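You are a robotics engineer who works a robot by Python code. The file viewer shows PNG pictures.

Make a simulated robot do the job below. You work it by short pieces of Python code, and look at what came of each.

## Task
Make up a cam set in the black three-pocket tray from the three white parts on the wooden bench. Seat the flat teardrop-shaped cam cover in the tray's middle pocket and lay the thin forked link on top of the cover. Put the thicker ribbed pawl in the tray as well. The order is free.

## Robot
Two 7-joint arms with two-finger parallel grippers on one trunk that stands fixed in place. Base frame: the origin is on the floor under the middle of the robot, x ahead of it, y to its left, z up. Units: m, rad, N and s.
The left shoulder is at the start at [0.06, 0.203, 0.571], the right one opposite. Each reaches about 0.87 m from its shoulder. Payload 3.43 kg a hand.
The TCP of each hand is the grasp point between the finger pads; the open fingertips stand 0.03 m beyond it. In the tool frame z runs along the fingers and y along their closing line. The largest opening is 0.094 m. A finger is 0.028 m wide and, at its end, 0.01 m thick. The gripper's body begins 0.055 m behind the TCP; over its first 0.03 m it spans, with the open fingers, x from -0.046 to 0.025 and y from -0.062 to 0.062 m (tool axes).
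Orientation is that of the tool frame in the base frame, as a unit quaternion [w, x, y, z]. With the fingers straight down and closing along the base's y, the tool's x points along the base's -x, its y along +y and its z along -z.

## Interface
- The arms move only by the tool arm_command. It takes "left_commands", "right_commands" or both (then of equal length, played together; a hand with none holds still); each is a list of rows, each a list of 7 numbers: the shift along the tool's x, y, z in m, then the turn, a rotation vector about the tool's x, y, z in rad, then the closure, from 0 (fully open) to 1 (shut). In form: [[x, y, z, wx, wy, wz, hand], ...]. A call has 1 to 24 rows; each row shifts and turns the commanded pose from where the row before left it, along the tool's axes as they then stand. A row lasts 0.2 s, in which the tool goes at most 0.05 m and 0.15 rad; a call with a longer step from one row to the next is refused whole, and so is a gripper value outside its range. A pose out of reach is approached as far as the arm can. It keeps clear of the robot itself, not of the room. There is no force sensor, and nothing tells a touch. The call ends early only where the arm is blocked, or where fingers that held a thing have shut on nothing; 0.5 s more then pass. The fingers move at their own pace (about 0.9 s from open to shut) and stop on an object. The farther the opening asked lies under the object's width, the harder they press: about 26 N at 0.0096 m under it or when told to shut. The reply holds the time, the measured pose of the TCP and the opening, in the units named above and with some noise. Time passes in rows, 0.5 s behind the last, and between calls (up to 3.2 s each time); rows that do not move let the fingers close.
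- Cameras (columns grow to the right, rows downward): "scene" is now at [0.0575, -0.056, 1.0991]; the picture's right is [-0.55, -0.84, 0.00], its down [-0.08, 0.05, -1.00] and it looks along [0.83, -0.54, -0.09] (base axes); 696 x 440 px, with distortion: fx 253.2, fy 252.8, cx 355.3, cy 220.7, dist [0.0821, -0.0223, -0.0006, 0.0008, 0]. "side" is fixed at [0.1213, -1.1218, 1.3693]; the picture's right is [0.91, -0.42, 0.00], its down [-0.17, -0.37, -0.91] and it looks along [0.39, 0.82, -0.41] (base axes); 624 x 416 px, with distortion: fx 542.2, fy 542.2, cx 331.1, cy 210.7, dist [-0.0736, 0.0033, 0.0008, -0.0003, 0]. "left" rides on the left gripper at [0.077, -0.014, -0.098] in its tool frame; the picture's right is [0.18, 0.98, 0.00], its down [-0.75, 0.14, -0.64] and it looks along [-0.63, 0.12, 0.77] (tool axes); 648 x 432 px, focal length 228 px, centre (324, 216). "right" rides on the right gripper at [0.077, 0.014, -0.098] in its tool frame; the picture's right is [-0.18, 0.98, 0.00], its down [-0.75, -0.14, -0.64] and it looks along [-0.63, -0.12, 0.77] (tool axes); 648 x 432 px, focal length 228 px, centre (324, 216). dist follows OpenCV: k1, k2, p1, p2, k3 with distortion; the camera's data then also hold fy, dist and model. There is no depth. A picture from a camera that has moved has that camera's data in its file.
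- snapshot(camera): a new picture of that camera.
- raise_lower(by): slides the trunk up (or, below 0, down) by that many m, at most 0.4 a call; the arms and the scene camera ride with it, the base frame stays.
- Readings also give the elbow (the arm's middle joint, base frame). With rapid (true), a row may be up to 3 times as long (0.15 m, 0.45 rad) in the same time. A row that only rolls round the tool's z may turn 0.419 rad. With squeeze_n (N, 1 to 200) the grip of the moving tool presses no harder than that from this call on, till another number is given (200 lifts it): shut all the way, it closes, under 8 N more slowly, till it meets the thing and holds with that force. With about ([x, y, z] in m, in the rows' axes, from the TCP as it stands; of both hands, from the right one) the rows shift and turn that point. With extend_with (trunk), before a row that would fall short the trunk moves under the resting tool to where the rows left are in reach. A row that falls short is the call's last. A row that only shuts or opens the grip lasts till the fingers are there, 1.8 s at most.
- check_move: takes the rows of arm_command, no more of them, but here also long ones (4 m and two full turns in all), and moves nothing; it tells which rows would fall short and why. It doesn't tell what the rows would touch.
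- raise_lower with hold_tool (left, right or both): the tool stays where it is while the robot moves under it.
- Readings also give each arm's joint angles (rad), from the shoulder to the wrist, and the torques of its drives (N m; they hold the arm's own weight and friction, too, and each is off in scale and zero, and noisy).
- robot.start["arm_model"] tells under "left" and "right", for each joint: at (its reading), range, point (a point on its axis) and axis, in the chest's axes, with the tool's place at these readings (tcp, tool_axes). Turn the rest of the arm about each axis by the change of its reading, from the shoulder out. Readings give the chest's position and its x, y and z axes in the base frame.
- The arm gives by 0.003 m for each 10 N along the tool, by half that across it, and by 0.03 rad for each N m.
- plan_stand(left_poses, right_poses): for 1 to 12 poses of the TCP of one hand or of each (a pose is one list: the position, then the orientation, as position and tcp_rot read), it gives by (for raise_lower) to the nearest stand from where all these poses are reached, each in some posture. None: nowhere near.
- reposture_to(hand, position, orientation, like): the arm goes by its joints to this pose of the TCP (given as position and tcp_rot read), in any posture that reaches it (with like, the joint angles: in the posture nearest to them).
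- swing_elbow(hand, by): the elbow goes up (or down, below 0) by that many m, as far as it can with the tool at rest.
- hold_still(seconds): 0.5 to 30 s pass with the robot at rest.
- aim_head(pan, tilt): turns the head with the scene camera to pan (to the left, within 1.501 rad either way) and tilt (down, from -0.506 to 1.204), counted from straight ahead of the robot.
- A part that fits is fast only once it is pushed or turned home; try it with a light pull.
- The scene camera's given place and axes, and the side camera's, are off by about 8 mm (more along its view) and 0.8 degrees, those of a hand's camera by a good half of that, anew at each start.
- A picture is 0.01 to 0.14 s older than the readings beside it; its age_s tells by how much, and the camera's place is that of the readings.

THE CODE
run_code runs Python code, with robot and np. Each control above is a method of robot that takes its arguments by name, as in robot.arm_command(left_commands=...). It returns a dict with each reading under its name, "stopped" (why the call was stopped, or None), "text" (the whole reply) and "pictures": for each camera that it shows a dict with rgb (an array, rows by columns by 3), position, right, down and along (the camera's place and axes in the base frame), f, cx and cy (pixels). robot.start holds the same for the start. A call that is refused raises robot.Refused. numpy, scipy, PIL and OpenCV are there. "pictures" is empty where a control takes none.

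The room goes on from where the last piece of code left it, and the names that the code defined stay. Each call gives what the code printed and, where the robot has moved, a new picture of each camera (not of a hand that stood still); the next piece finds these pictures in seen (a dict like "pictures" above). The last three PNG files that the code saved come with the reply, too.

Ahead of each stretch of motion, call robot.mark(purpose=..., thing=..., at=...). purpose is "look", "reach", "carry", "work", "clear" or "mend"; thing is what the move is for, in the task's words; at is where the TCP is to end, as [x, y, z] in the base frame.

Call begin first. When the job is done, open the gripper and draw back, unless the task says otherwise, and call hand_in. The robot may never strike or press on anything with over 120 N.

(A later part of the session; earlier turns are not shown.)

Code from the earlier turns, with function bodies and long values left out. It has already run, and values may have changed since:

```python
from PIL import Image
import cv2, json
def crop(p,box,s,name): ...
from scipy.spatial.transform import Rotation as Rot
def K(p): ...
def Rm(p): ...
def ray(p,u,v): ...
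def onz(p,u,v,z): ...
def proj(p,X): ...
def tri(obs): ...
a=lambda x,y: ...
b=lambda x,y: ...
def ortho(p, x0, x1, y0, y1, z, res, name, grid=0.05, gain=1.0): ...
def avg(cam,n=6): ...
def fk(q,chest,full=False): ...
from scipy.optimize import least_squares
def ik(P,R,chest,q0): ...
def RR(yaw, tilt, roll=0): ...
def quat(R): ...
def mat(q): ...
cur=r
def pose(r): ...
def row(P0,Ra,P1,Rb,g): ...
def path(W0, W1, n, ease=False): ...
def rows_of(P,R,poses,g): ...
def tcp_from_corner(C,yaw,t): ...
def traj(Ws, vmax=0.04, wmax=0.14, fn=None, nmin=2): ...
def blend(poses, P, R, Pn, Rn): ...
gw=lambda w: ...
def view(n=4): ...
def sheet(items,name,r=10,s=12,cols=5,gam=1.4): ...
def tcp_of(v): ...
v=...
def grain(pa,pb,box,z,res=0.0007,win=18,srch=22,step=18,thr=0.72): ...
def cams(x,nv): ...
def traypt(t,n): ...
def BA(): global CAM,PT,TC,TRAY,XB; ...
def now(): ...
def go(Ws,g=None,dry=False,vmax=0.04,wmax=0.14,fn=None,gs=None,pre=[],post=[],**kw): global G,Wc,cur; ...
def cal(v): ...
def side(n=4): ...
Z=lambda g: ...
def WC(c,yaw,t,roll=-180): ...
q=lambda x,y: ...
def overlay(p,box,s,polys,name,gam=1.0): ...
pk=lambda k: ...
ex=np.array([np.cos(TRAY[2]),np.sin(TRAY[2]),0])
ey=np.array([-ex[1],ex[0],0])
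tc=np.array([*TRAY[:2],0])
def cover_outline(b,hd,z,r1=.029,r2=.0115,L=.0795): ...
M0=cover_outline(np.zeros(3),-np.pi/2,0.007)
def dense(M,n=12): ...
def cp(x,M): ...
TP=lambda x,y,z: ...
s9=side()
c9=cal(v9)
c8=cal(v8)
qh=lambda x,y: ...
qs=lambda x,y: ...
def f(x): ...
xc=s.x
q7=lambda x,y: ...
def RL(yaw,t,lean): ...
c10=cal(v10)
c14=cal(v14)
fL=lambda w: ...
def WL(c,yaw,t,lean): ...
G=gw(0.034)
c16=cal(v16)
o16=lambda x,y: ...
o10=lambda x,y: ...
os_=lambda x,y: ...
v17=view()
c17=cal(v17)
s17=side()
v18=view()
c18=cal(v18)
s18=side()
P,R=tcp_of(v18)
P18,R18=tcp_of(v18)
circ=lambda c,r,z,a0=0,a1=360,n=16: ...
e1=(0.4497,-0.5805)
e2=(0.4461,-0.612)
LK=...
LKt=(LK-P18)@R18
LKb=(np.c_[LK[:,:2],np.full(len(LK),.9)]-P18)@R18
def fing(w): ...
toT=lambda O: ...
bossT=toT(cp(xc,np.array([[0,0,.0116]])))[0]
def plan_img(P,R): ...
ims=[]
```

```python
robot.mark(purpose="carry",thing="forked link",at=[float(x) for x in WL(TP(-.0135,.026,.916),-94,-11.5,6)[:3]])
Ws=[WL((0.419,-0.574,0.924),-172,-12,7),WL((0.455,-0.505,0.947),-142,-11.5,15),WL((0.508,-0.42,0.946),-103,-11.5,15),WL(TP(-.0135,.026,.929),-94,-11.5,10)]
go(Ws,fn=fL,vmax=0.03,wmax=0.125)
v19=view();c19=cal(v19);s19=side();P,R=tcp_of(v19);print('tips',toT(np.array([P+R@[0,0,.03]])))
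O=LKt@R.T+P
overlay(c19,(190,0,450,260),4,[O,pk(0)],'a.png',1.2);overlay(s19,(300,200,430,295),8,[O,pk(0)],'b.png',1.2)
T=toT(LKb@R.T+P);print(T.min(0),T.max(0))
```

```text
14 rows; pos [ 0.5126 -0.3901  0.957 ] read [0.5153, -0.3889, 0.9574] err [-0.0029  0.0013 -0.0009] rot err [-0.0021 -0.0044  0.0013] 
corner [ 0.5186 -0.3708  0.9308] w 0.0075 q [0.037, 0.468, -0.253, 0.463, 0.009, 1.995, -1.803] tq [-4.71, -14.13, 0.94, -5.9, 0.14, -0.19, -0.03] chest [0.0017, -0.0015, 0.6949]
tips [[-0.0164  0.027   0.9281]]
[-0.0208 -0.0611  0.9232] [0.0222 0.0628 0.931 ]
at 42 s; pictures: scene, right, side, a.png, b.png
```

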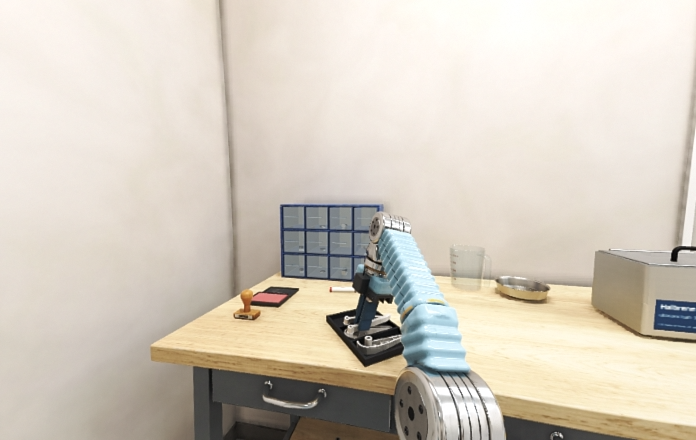

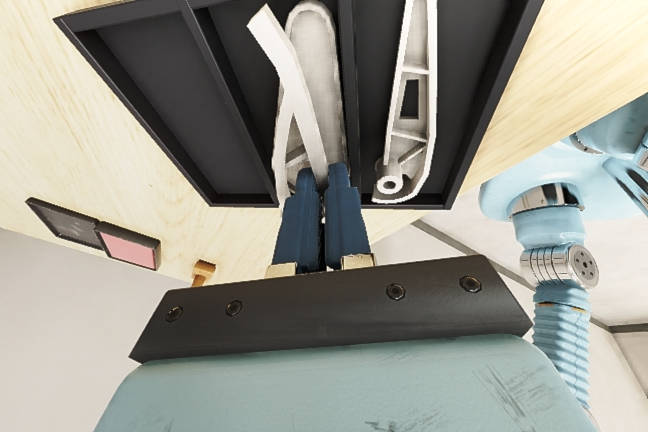

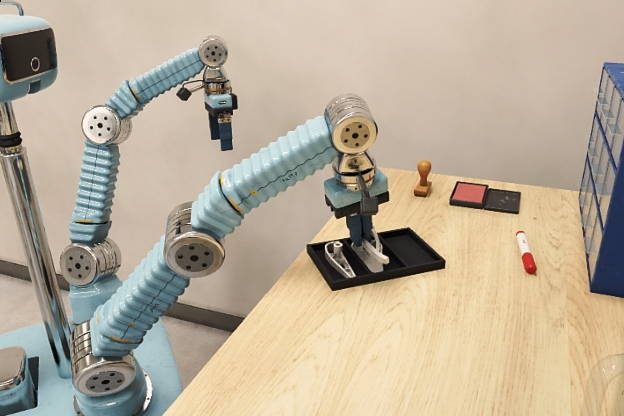

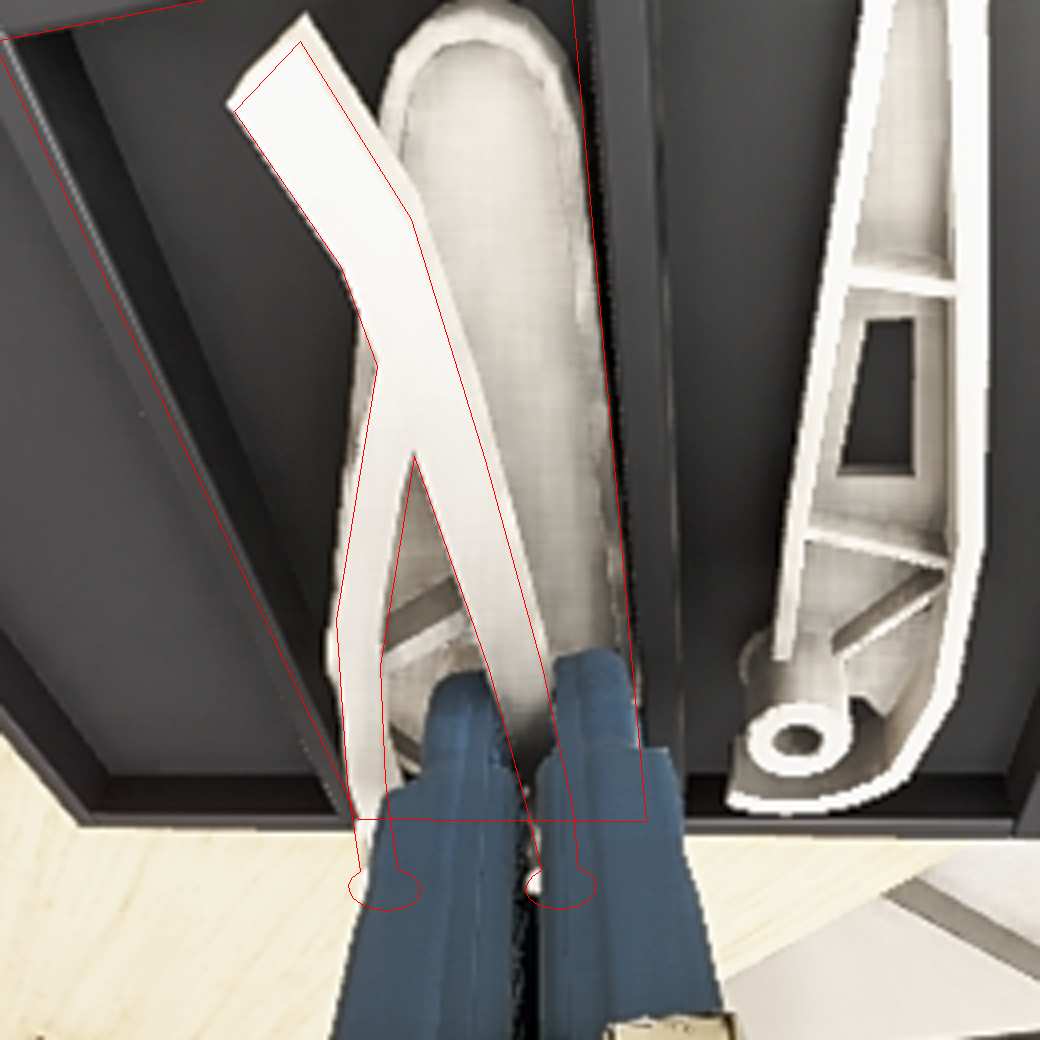

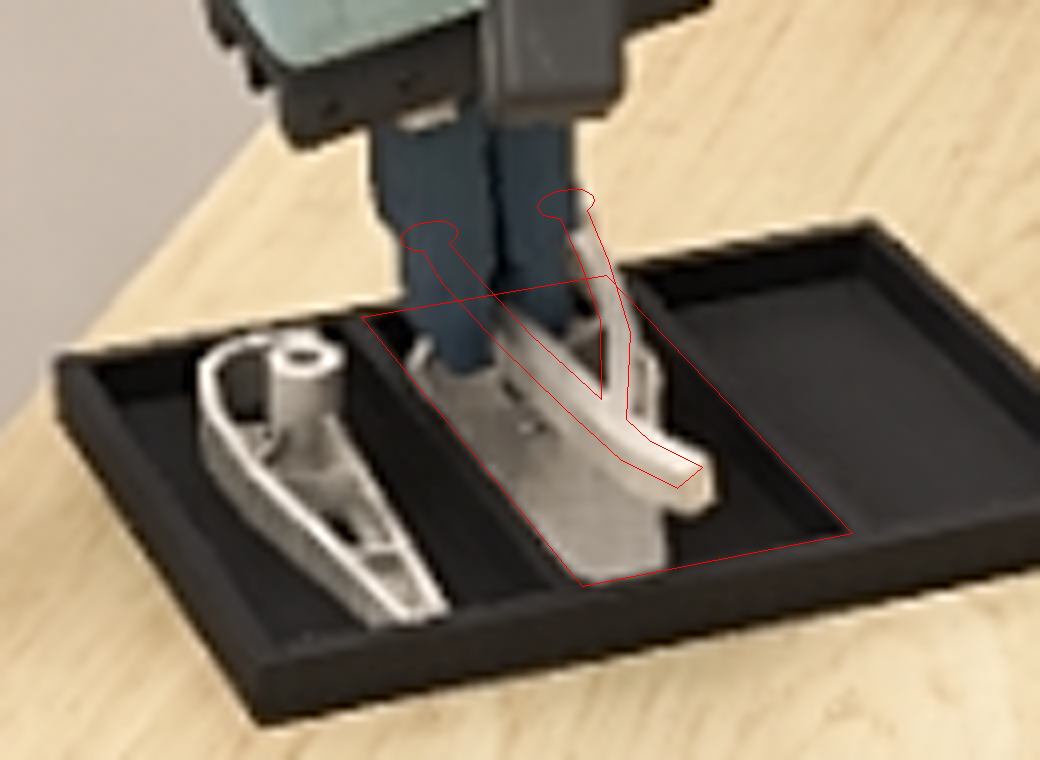

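```python
from scipy.ndimage import map_coordinates
def shifted(c,P,d):
    Rr=Rot.from_rotvec(d[3:]).as_matrix();p=dict(c);M=Rr@Rm(c);p.update(position=P+d[:3]+Rr@(c['position']-P),right=M[:,0],down=M[:,1],along=M[:,2]);return p
def locate(v,segs):
    c=cal(v);P,R=tcp_of(v);g=v['rgb'].astype(float).mean(2);ob=[]
    for A,B,s0,s1 in segs:
        ua,ub=proj(c,[A,B]);t=(ub-ua)/np.linalg.norm(ub-ua);n=np.array([-t[1],t[0]])
        for s in np.linspace(s0,s1,14):
            u=proj(c,A+(B-A)*s)[0]
            if not(7<u[0]<640 and 6<u[1]<425): continue
            k=np.arange(-6,6.01,.1);pr=map_coordinates(g,[u[1]+k*n[1],u[0]+k*n[0]],order=1)
            if abs(pr[0]-pr[-1])<100: continue
            ob.append((A,B,u+n*k[np.abs(pr-(pr[0]+pr[-1])/2).argmin()]))
    def f(d):
        p=shifted(c,P,d);r=[]
        for A,B,u in ob:
            ua,ub=proj(p,[A,B]);t=(ub-ua)/np.linalg.norm(ub-ua);r.append((t[0]*(u-ua)[1]-t[1]*(u-ua)[0])/0.8)
        return np.r_[r,d[:3]/.0015,d[3:]/.003]
    s=least_squares(f,np.zeros(6),x_scale=.001,loss='soft_l1');print(len(ob),s.x,(f(np.zeros(6))[:-6]*.8).round(1),(s.fun[:-6]*.8).round(1))
    return shifted(c,P,s.x),P+s.x[:3],Rot.from_rotvec(s.x[3:]).as_matrix()@R,s.x
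tA,tB,tC,tD=[traypt(TRAY,n) for n in 'ABCD']
SEG=[(tB,tC,.03,.97),(tA,tB,.02,.3),(tA,tB,.75,.98),(tA,tD,.2,.97),(tC,tD,.02,.2)]
c,P,R,d19=locate(v19,SEG)
O=LKt@R.T+P
overlay(c,(30,0,570,240),2,[O,pk(0),pk(1),pk(-1),cp(xc,M0)],'a.png',1.6);overlay(s19,(300,200,430,295),8,[O,pk(0)]+[F@R.T+P for F in fing(.0075)],'b.png',1.2)
T=toT(LKb@R.T+P);print(T.min(0),T.max(0),'tips',toT(np.array([P+R@[0,0,.03]])))
print('tip bottom corner',toT(np.array([onz(c,265.9,2.6,T[1,2])])))
print('cover tip',toT(np.array([onz(c,190+480/4,-1,.9105)])))
```

```text
65 [ 0.0017  0.0009 -0.      0.001  -0.0018  0.0012] [ 1.6  1.5  1.4  1.7  1.6  1.7  1.4  1.7  1.8  2.1  2.1  2.4  2.4  2.8
  0.9  0.7  0.7  0.6  0.5  1.   0.9  0.8  0.7  0.6  0.9  1.   1.   0.9
  0.7  0.7  1.2  1.2  1.1  1.1  1.1  1.   1.1  1.2  1.2  1.2  1.2  1.2
  2.4  2.5  2.7  3.   3.4  3.6  3.7  4.   4.2  4.7  5.1 -2.7 -3.4 -3.7
 -3.7 -4.7 -4.6 -4.6 -4.6 -4.4 -4.3 -4.5 -3.1] [ 0.2  0.1 -0.1  0.1 -0.   0.  -0.4 -0.2 -0.2  0.  -0.1  0.1 -0.1  0.2
  0.1 -0.1 -0.1 -0.2 -0.3  0.2  0.1 -0.  -0.1 -0.2  0.1  0.1  0.1  0.
 -0.3 -0.3  0.2  0.2  0.1  0.1  0.1 -0.   0.1  0.2  0.2  0.2  0.2  0.1
 -0.2 -0.3 -0.2 -0.1  0.1  0.1  0.   0.1 -0.   0.2  0.2  1.4  0.7  0.4
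  0.4 -0.6 -0.5 -0.5 -0.5 -0.3 -0.2 -0.3  1.1]
[-0.0192 -0.06    0.9232] [0.0238 0.0639 0.9311] tips [[-0.0147  0.0281  0.9281]]
tip bottom corner [[-0.0061 -0.0607  0.9252]]
cover tip [[-0.0191 -0.0575  0.9105]]
at 42 s; pictures: a.png, b.png
```

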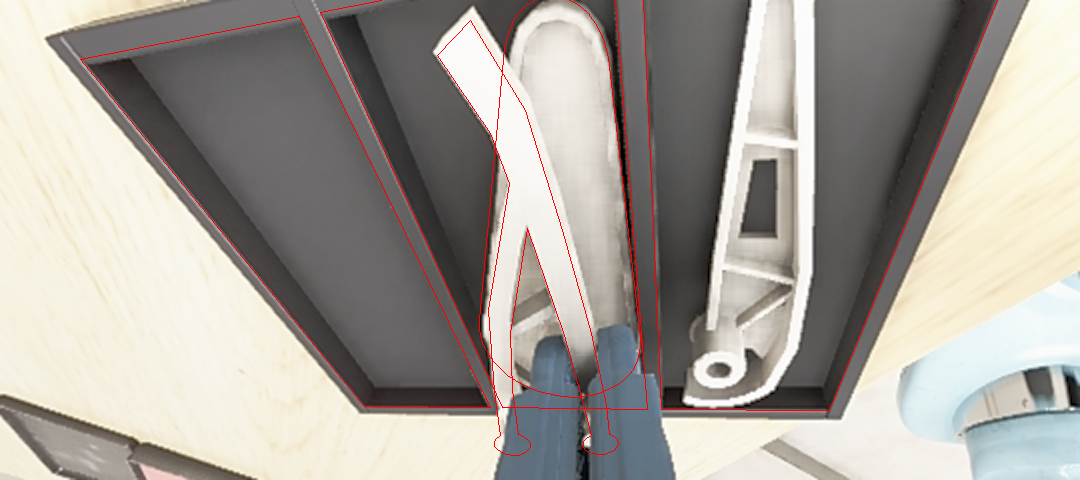

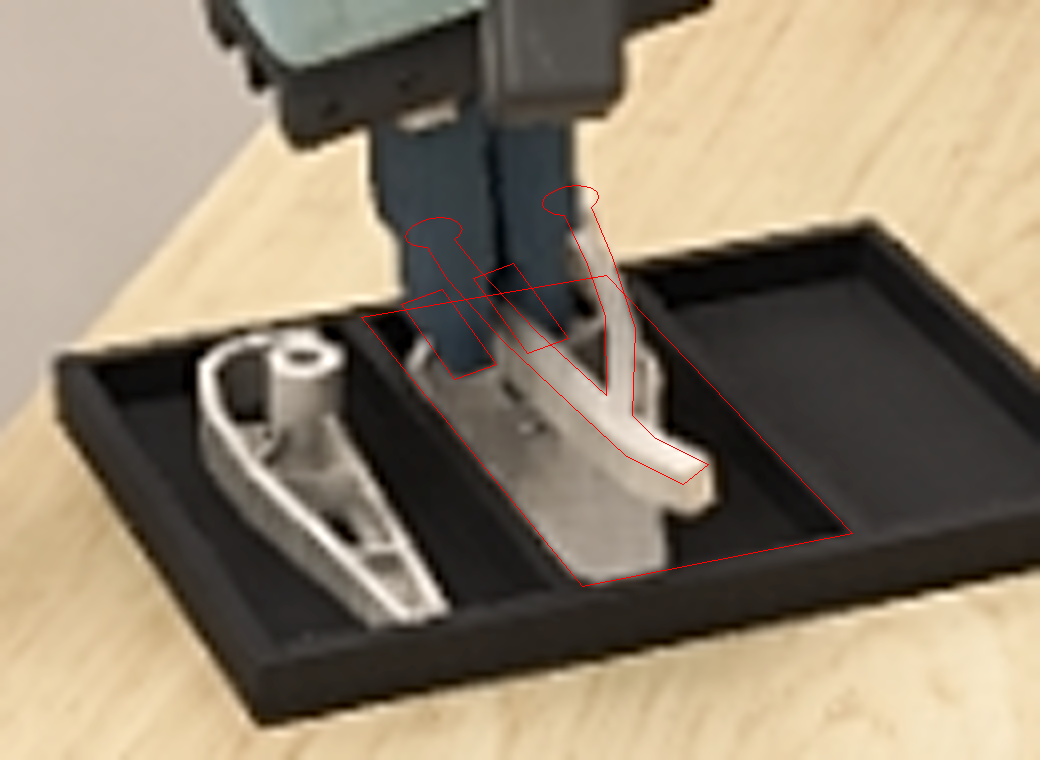

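```python
def look():
    global v,c,P,R,s_
    v=view();s_=side();P0,R0_=tcp_of(v);print('raw tips',toT(np.array([P0+R0_@[0,0,.03]])))
    import io,contextlib
    with contextlib.redirect_stdout(io.StringIO()): c,P,R,d=locate(v,SEG)
    print('corr',d);O=LKt@R.T+P
    overlay(c,(150,0,450,240),4,[O,pk(0)],'a.png',1.3);overlay(s_,(300,200,430,295),8,[pk(0)],'b.png',1.2)
    T=toT(LKb@R.T+P);print(T.min(0),T.max(0),'tips',toT(np.array([P+R@[0,0,.03]])))
    print('tip bottom corner',toT(np.array([onz(c,265.9,2.6,T[1,2])])))
go([WL(TP(-.0152,.0258,.9205),-94,-11.5,8)],fn=fL,vmax=0.005,wmax=0.03)
look()
```

```text
3 rows; pos [ 0.5151 -0.3895  0.9503] read [0.5158, -0.3894, 0.9514] err [0.0004 0.0021 0.0007] rot err [-0.0087 -0.0125  0.0003] 
corner [ 0.5205 -0.3703  0.9239] w 0.0075 q [0.042, 0.485, -0.255, 0.452, 0.003, 2.016, -1.803] tq [-5.12, -14.39, 0.59, -5.47, 0.18, -0.13, -0.07] chest [0.0017, -0.0015, 0.6949]
raw tips [[-0.0146  0.0277  0.9212]]
corr [-0.0001  0.0001  0.0001  0.0025  0.0011 -0.002 ]
[-0.0193 -0.0603  0.9164] [0.0239 0.0636 0.9231] tips [[-0.0148  0.0279  0.9213]]
tip bottom corner [[-0.0066 -0.061   0.9186]]
at 43 s; pictures: scene, right, side, a.png, b.png
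```

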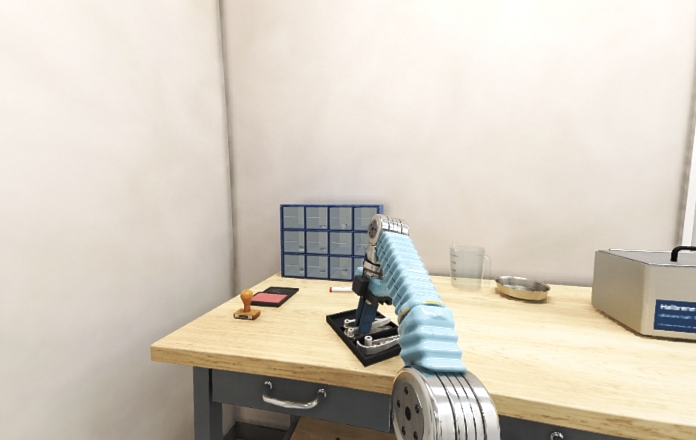

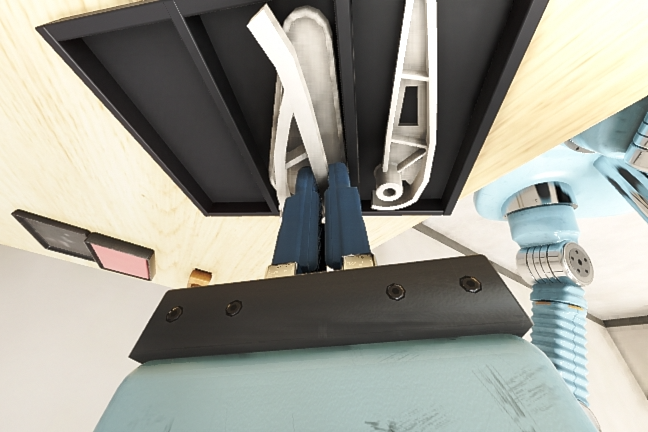

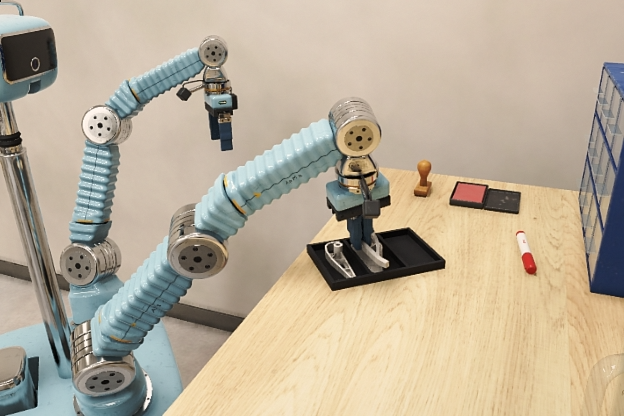

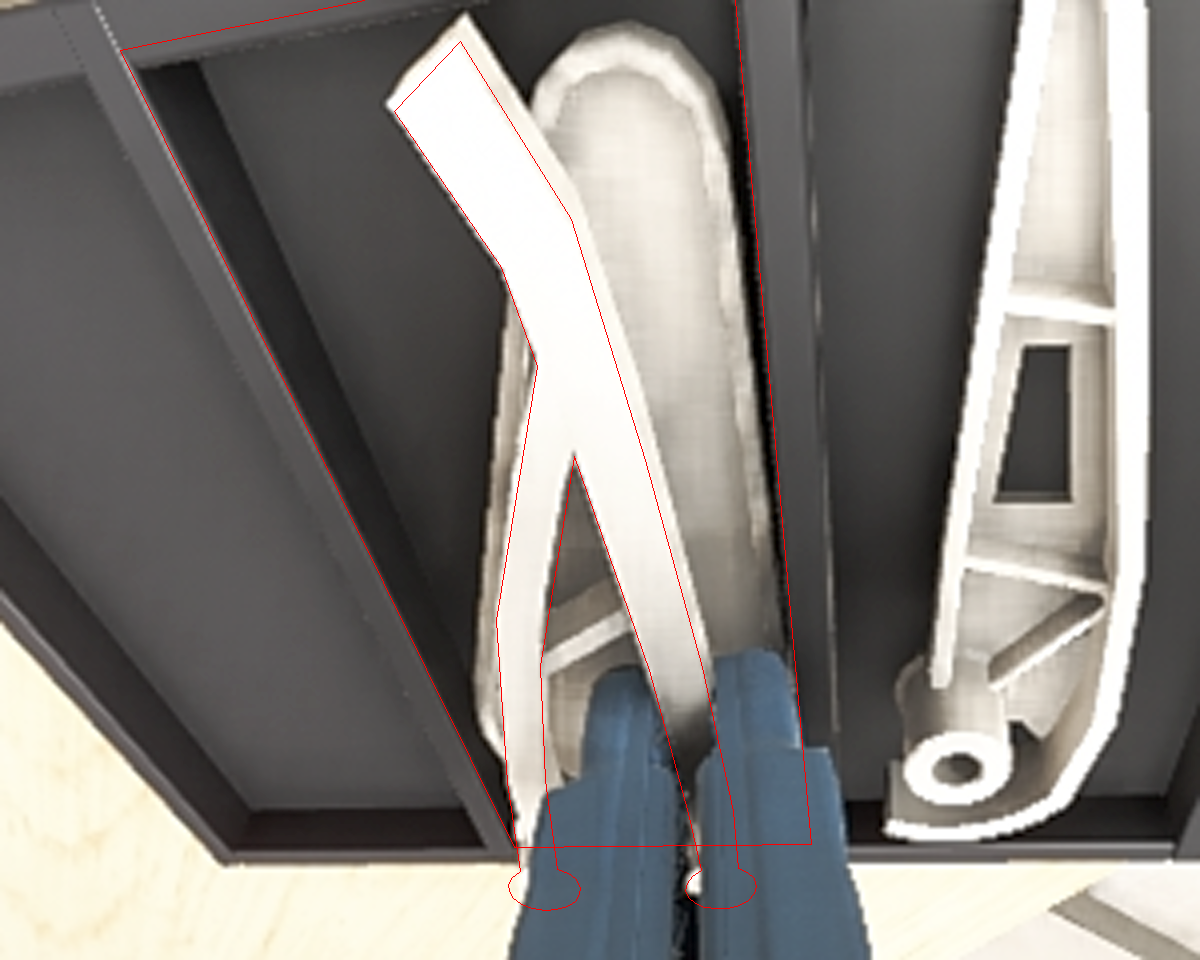

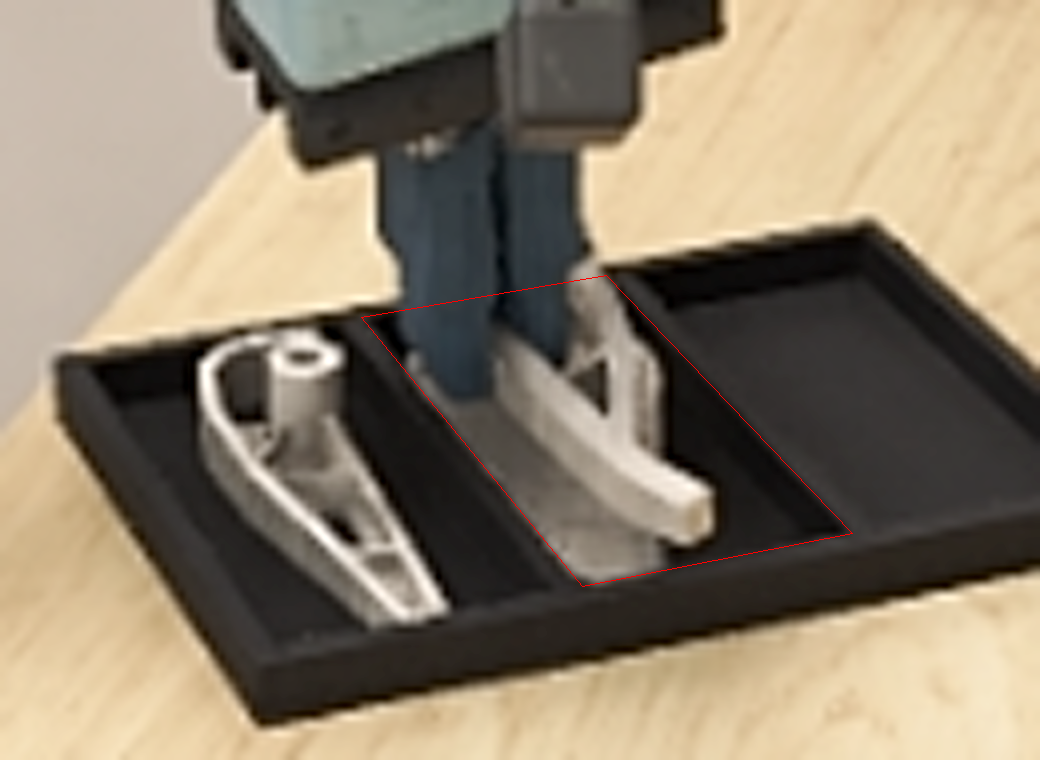

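```python
def rel(d,n=3,g=None,pre=[],rv=(0,0,0)):
    global cur,G
    P,R=now();G=G if g is None else g
    ps=[];C=P+R@[0,0,.03]
    for i in range(1,n+1):
        Ri=Rot.from_rotvec(np.array(rv)*i/n).as_matrix()@R;ps.append((C+np.array(d)*i/n-Ri@[0,0,.03],Ri))
    rs=pre+rows_of(P,R,ps,G);t=robot.check_move(right_commands=rs)['text']
    if 'every row' not in t: print('NOT RUN',t);return
    cur=robot.arm_command(right_commands=rs);print(cur['stopped'],cur['right_position'],cur['right_width'],cur['right_joint angles'],cur['right_joint torques'])
rel(ex*.0008-ey*.0009+np.array([0,0,-.0058]))
look()
```

```text
None [0.5181, -0.3905, 0.9451] 0.0075 [0.038, 0.466, -0.255, 0.506, -0.002, 1.981, -1.806] [-4.53, -13.97, 0.68, -5.02, 0.1, -0.23, -0.12]
raw tips [[-0.0145  0.0257  0.9173]]
corr [ 0.001   0.0007 -0.0011  0.0007  0.0009 -0.0006]
[-0.0181 -0.0617  0.9113] [0.0251 0.0622 0.918 ] tips [[-0.0136  0.0265  0.9163]]
tip bottom corner [[-0.0053 -0.0624  0.9139]]
at 45 s; pictures: scene, right, side, a.png, b.png
```

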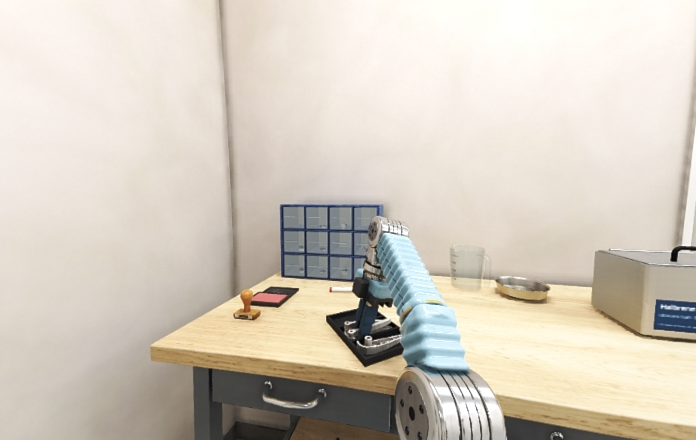

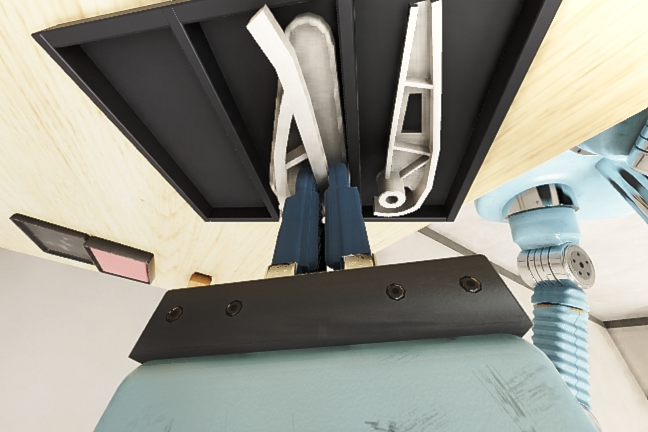

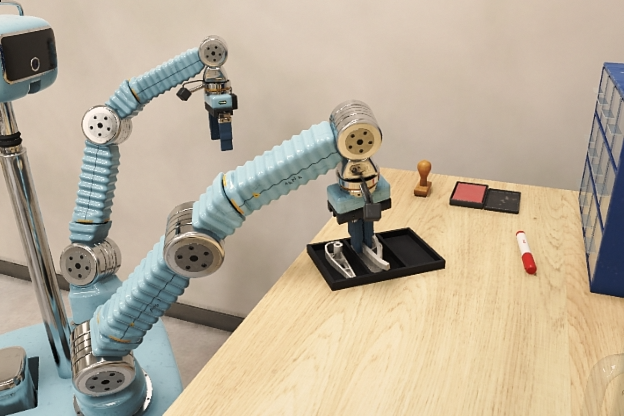

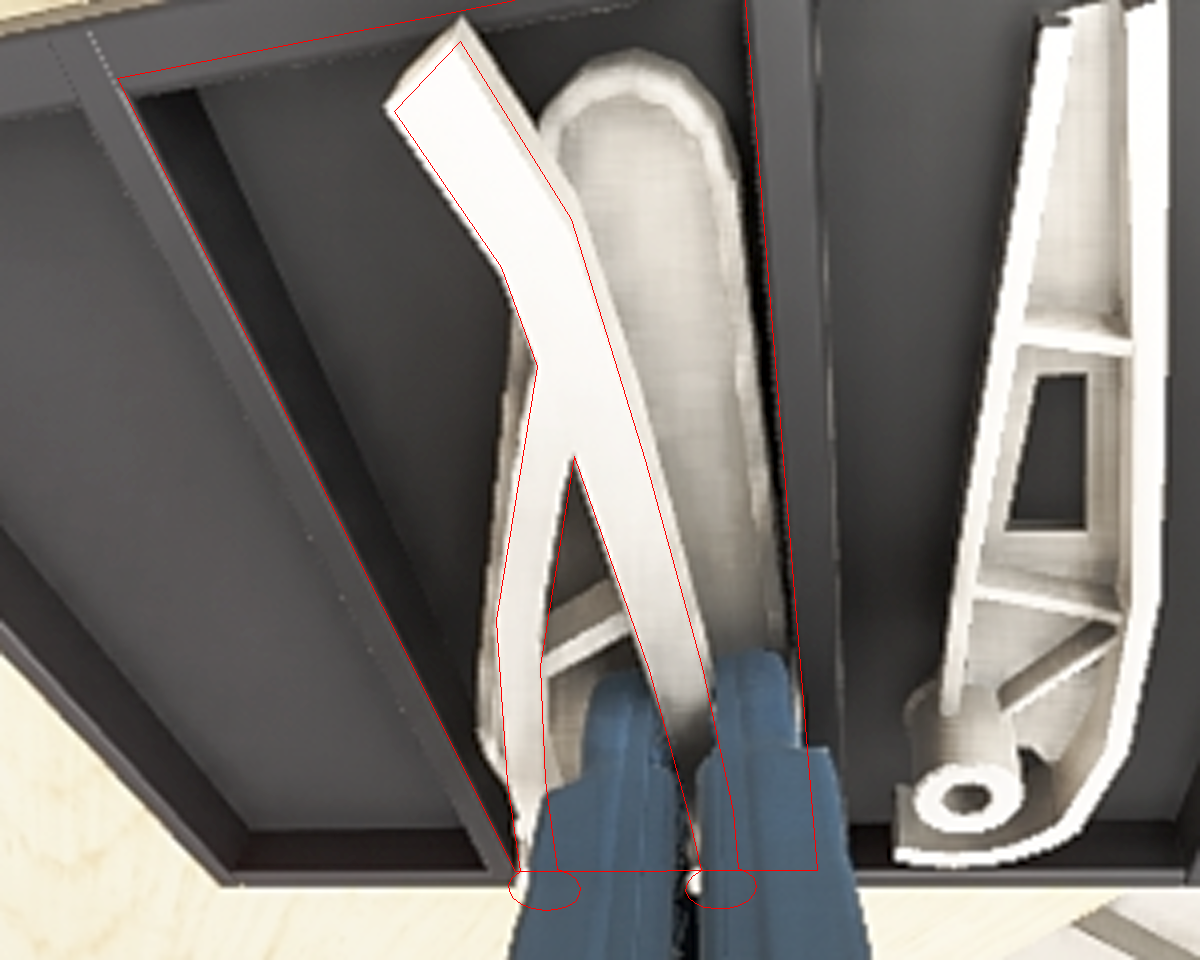

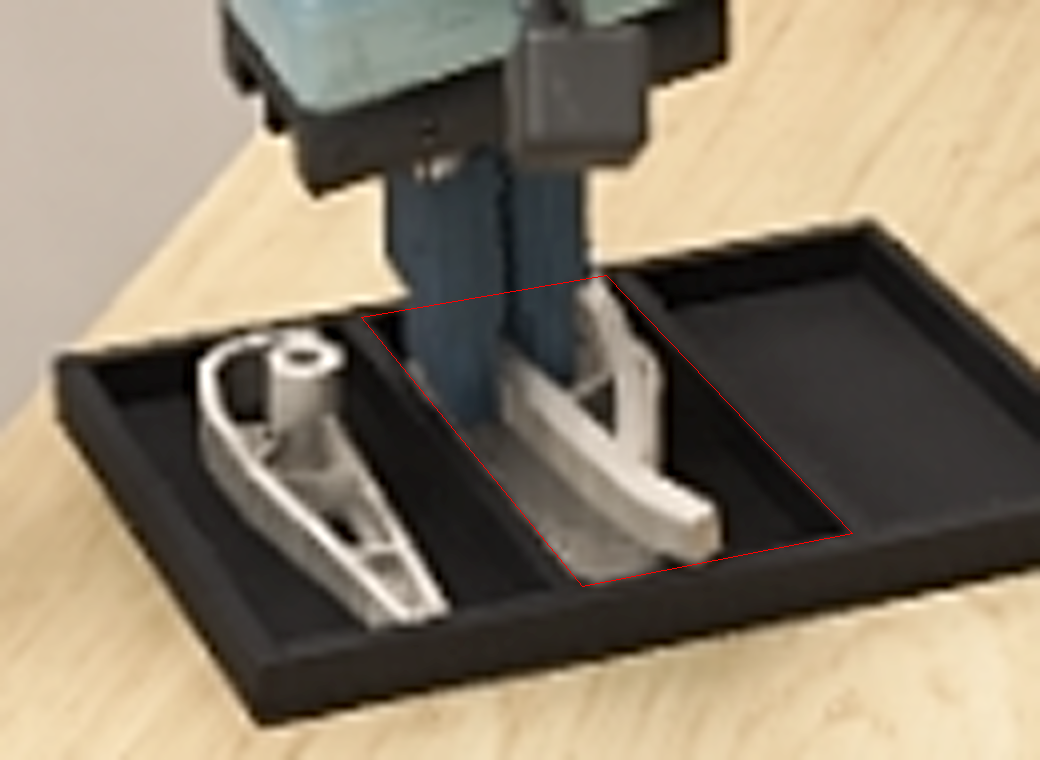

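```python
def inT(p):
    M=np.array([ex,ey,[0,0,1]]);q=dict(p);Rr=M@Rm(p);q.update(position=M@(p['position']-tc),right=Rr[:,0],down=Rr[:,1],along=Rr[:,2]);return q
c21=c
ims=[ortho(inT(p),-0.045,0.045,-0.078,0.078,TRAY[5],0.00018,None,grid=0.01,gain=1.6) for p in (c9,c14,c21)]
Image.fromarray(np.hstack(ims)).save('a.png')
ims=[ortho(inT(p),-0.03,0.11,-0.075,-0.05,TRAY[5],0.0001,None,grid=0.01,gain=1.6) for p in (CAM[6],c9,c14,c21)]
Image.fromarray(np.vstack(ims)).save('b.png')
```

```text
at 45 s; pictures: a.png, b.png
```

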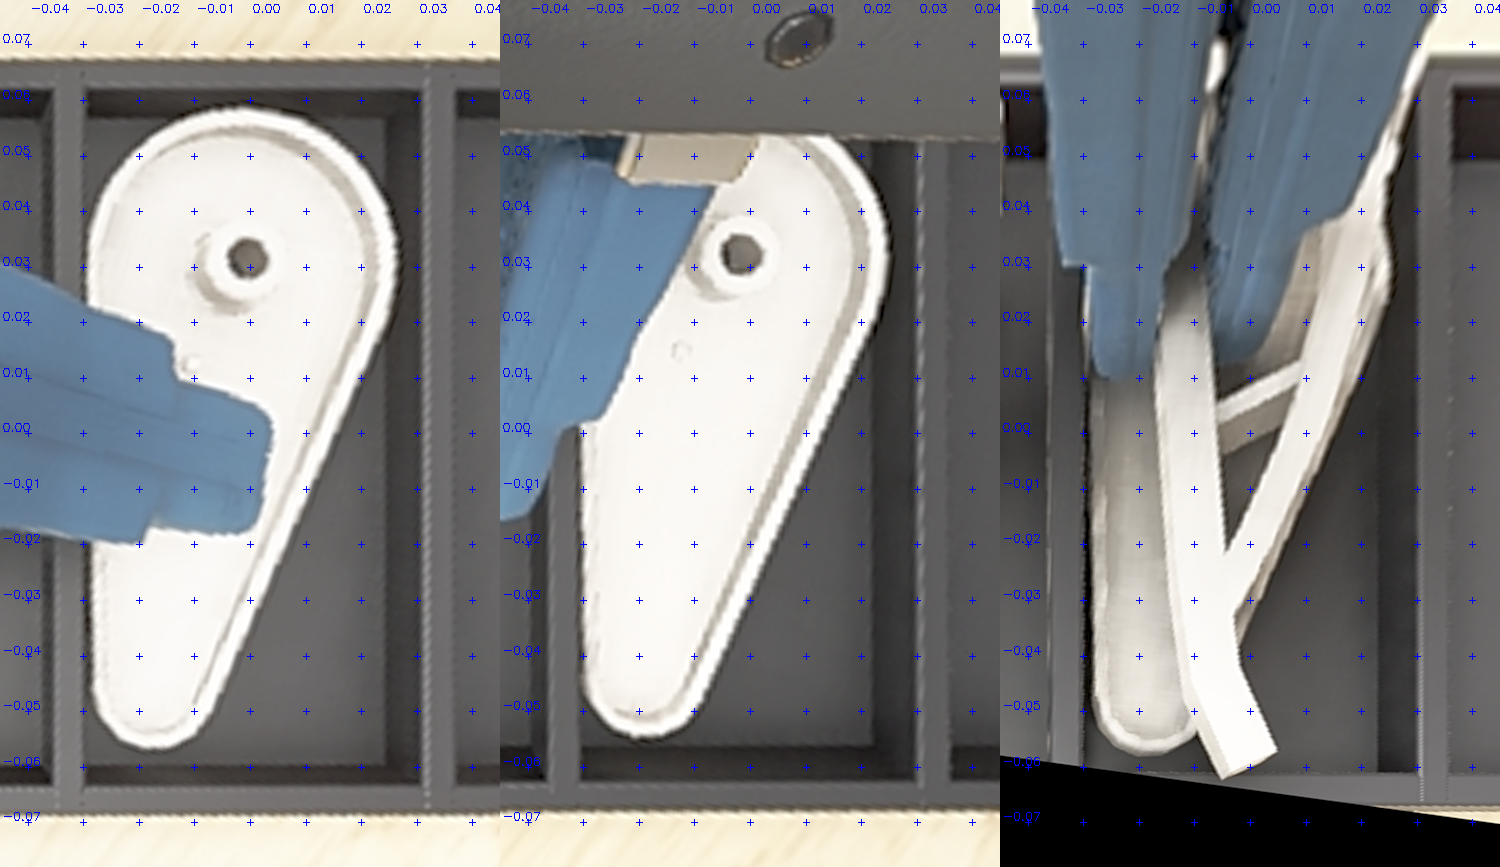

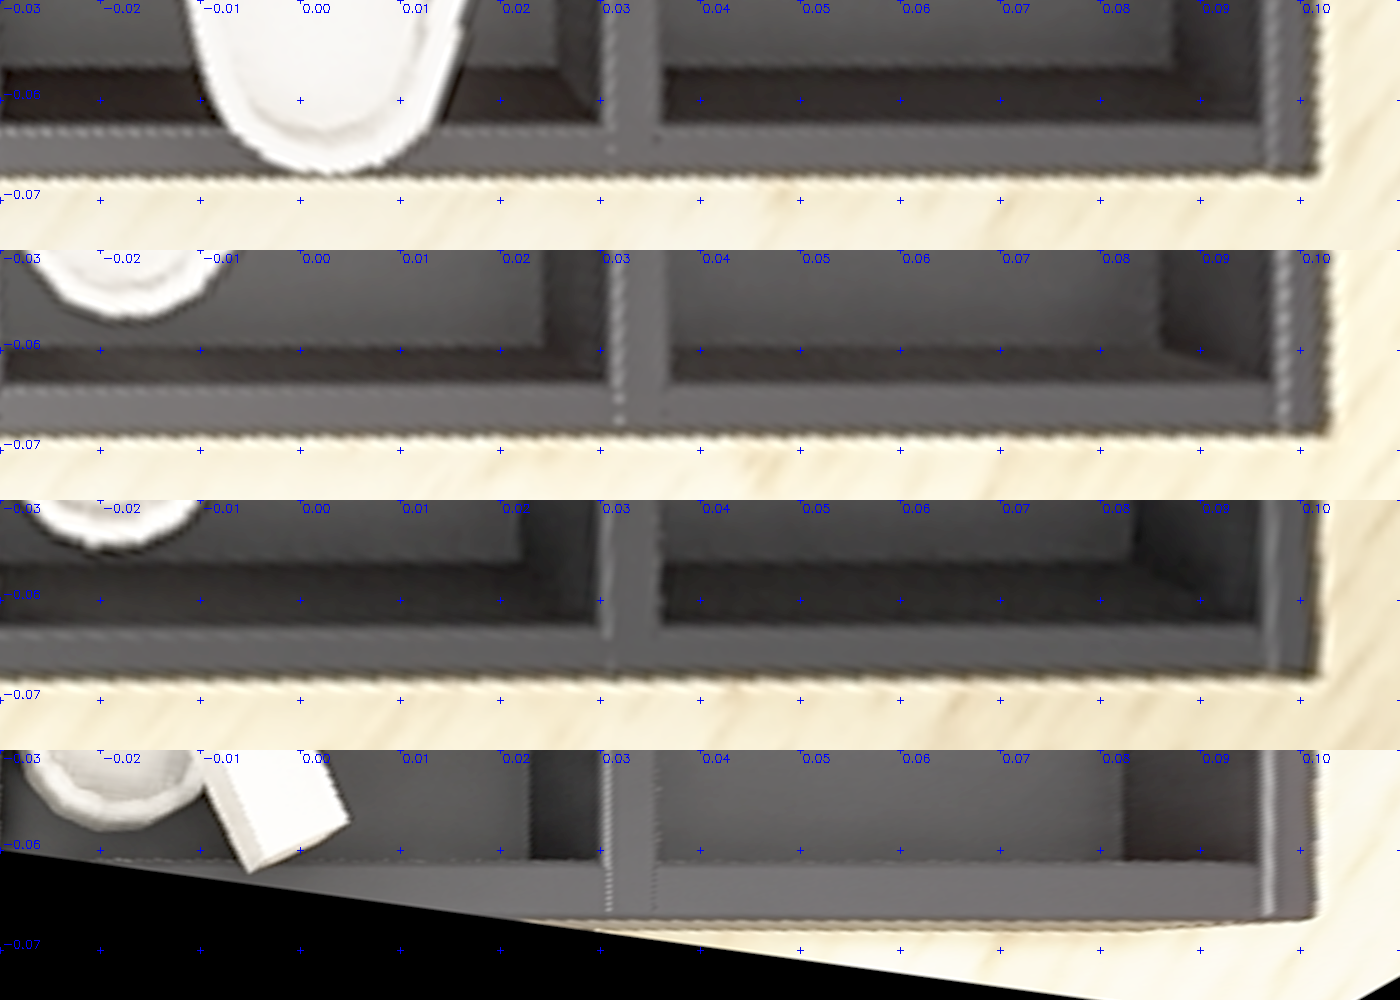

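```python
SEG[-1]=(tC*[1,1,0]+[0,0,TRAY[6]],tD*[1,1,0]+[0,0,TRAY[6]],.15,.36)
rel(ey*.0019-ex*.0003+np.array([0,0,-.0005]),n=2)
look()
ortho(inT(c),-0.03,0.04,-0.072,-0.04,TRAY[5],0.00008,'c.png',grid=0.01,gain=1.6);
```

```text
None [0.5172, -0.3896, 0.9462] 0.0075 [0.033, 0.463, -0.255, 0.517, -0.003, 1.974, -1.801] [-4.4, -12.81, 0.98, -5.52, 0.2, -0.06, -0.05]
raw tips [[-0.0135  0.0277  0.916 ]]
corr [-0.      0.0002  0.0003  0.0033  0.0002  0.    ]
[-0.0181 -0.0602  0.9114] [0.0251 0.0637 0.9181] tips [[-0.0136  0.028   0.9162]]
tip bottom corner [[-0.0052 -0.0609  0.9133]]
at 45 s; pictures: scene, side, a.png, b.png, c.png
```

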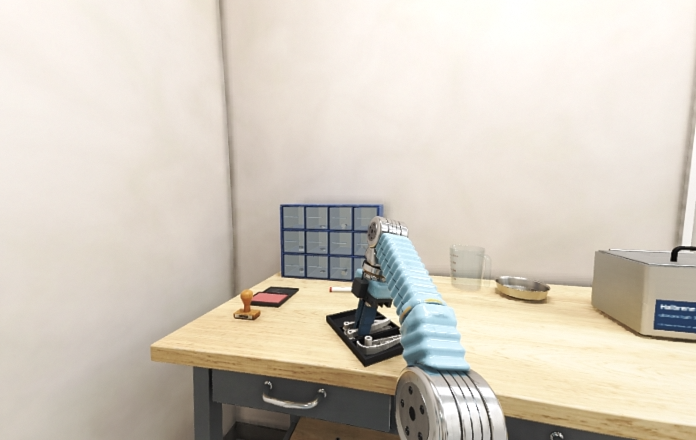

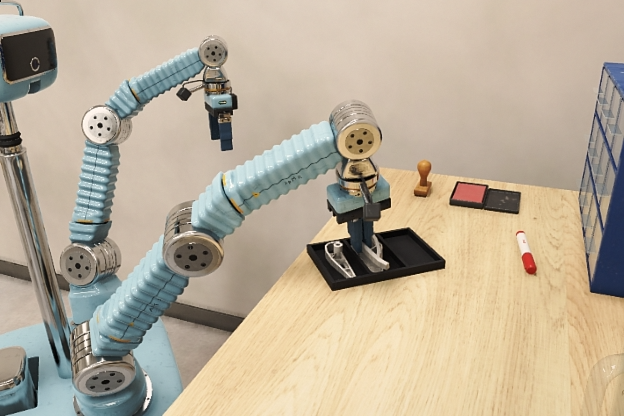

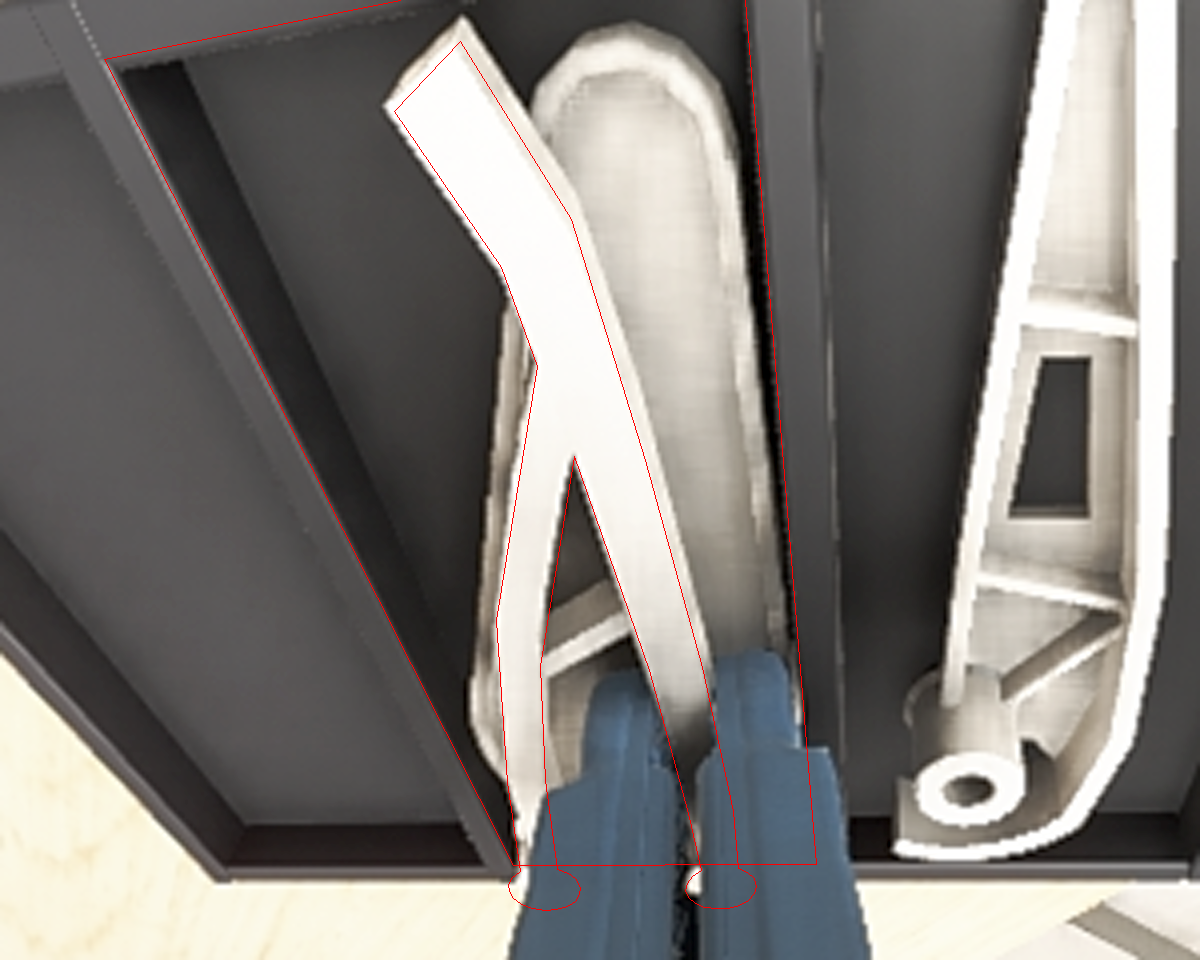

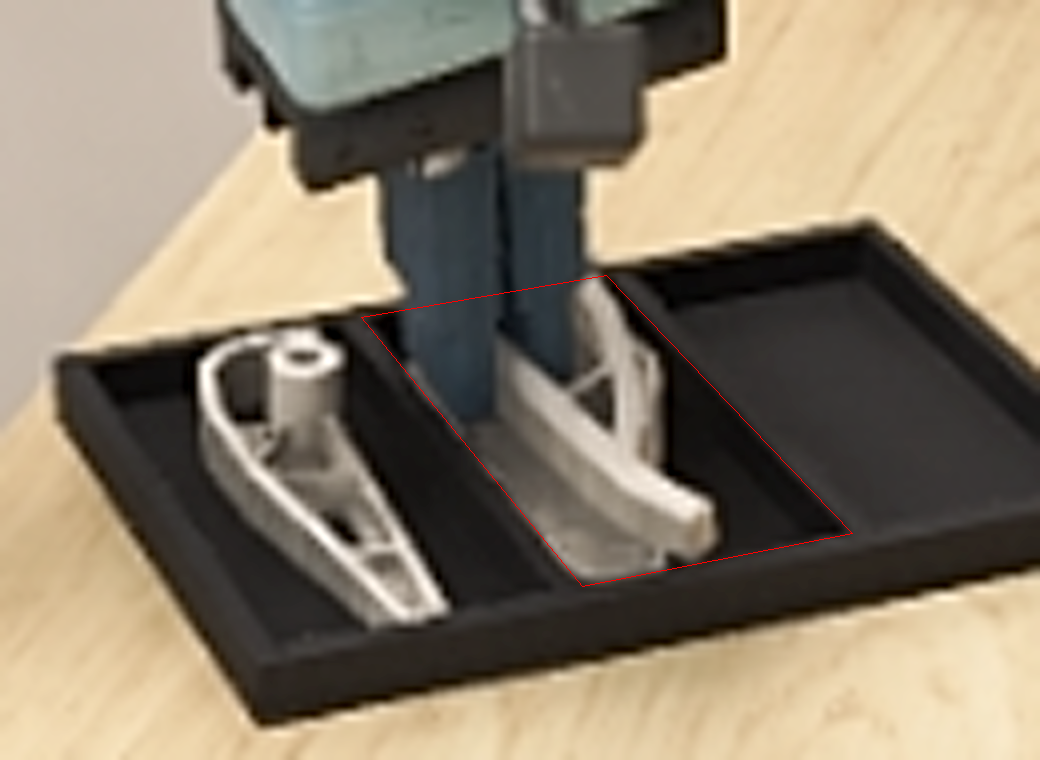

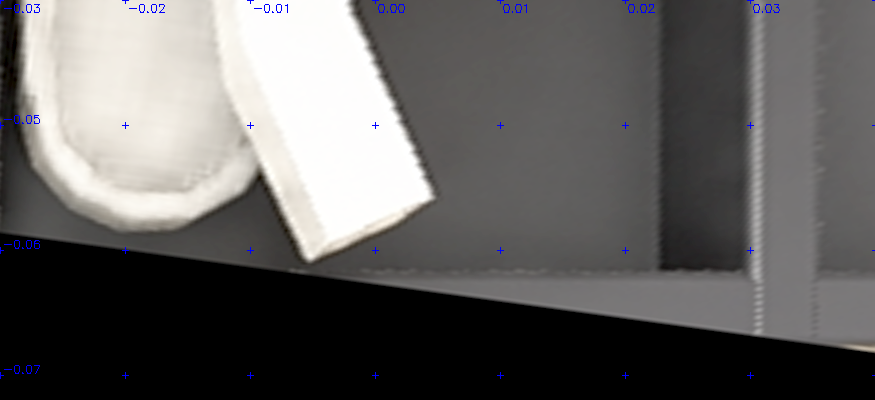

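```python
robot.mark(purpose="clear",thing="forked link",at=[float(x) for x in WL(TP(-.0135,.028,.936),-94,-11.5,13)[:3]])
G=gw(0.013)
rel(np.array([0,0,.02])+ex*.0005,n=4,pre=[Z(G),Z(G)],rv=-ey*np.radians(4))
v23=view();c23=cal(v23);s23=side()
overlay(c23,(150,0,450,240),4,[],'a.png',1.3);overlay(s23,(300,200,430,295),8,[],'b.png',1.2)
```

```text
None [0.5161, -0.3893, 0.9629] 0.0124 [0.033, 0.457, -0.246, 0.461, 0.005, 1.974, -1.805] [-4.5, -13.68, 0.83, -5.39, 0.21, -0.17, -0.12]
at 47 s; pictures: scene, right, side, a.png, b.png
```

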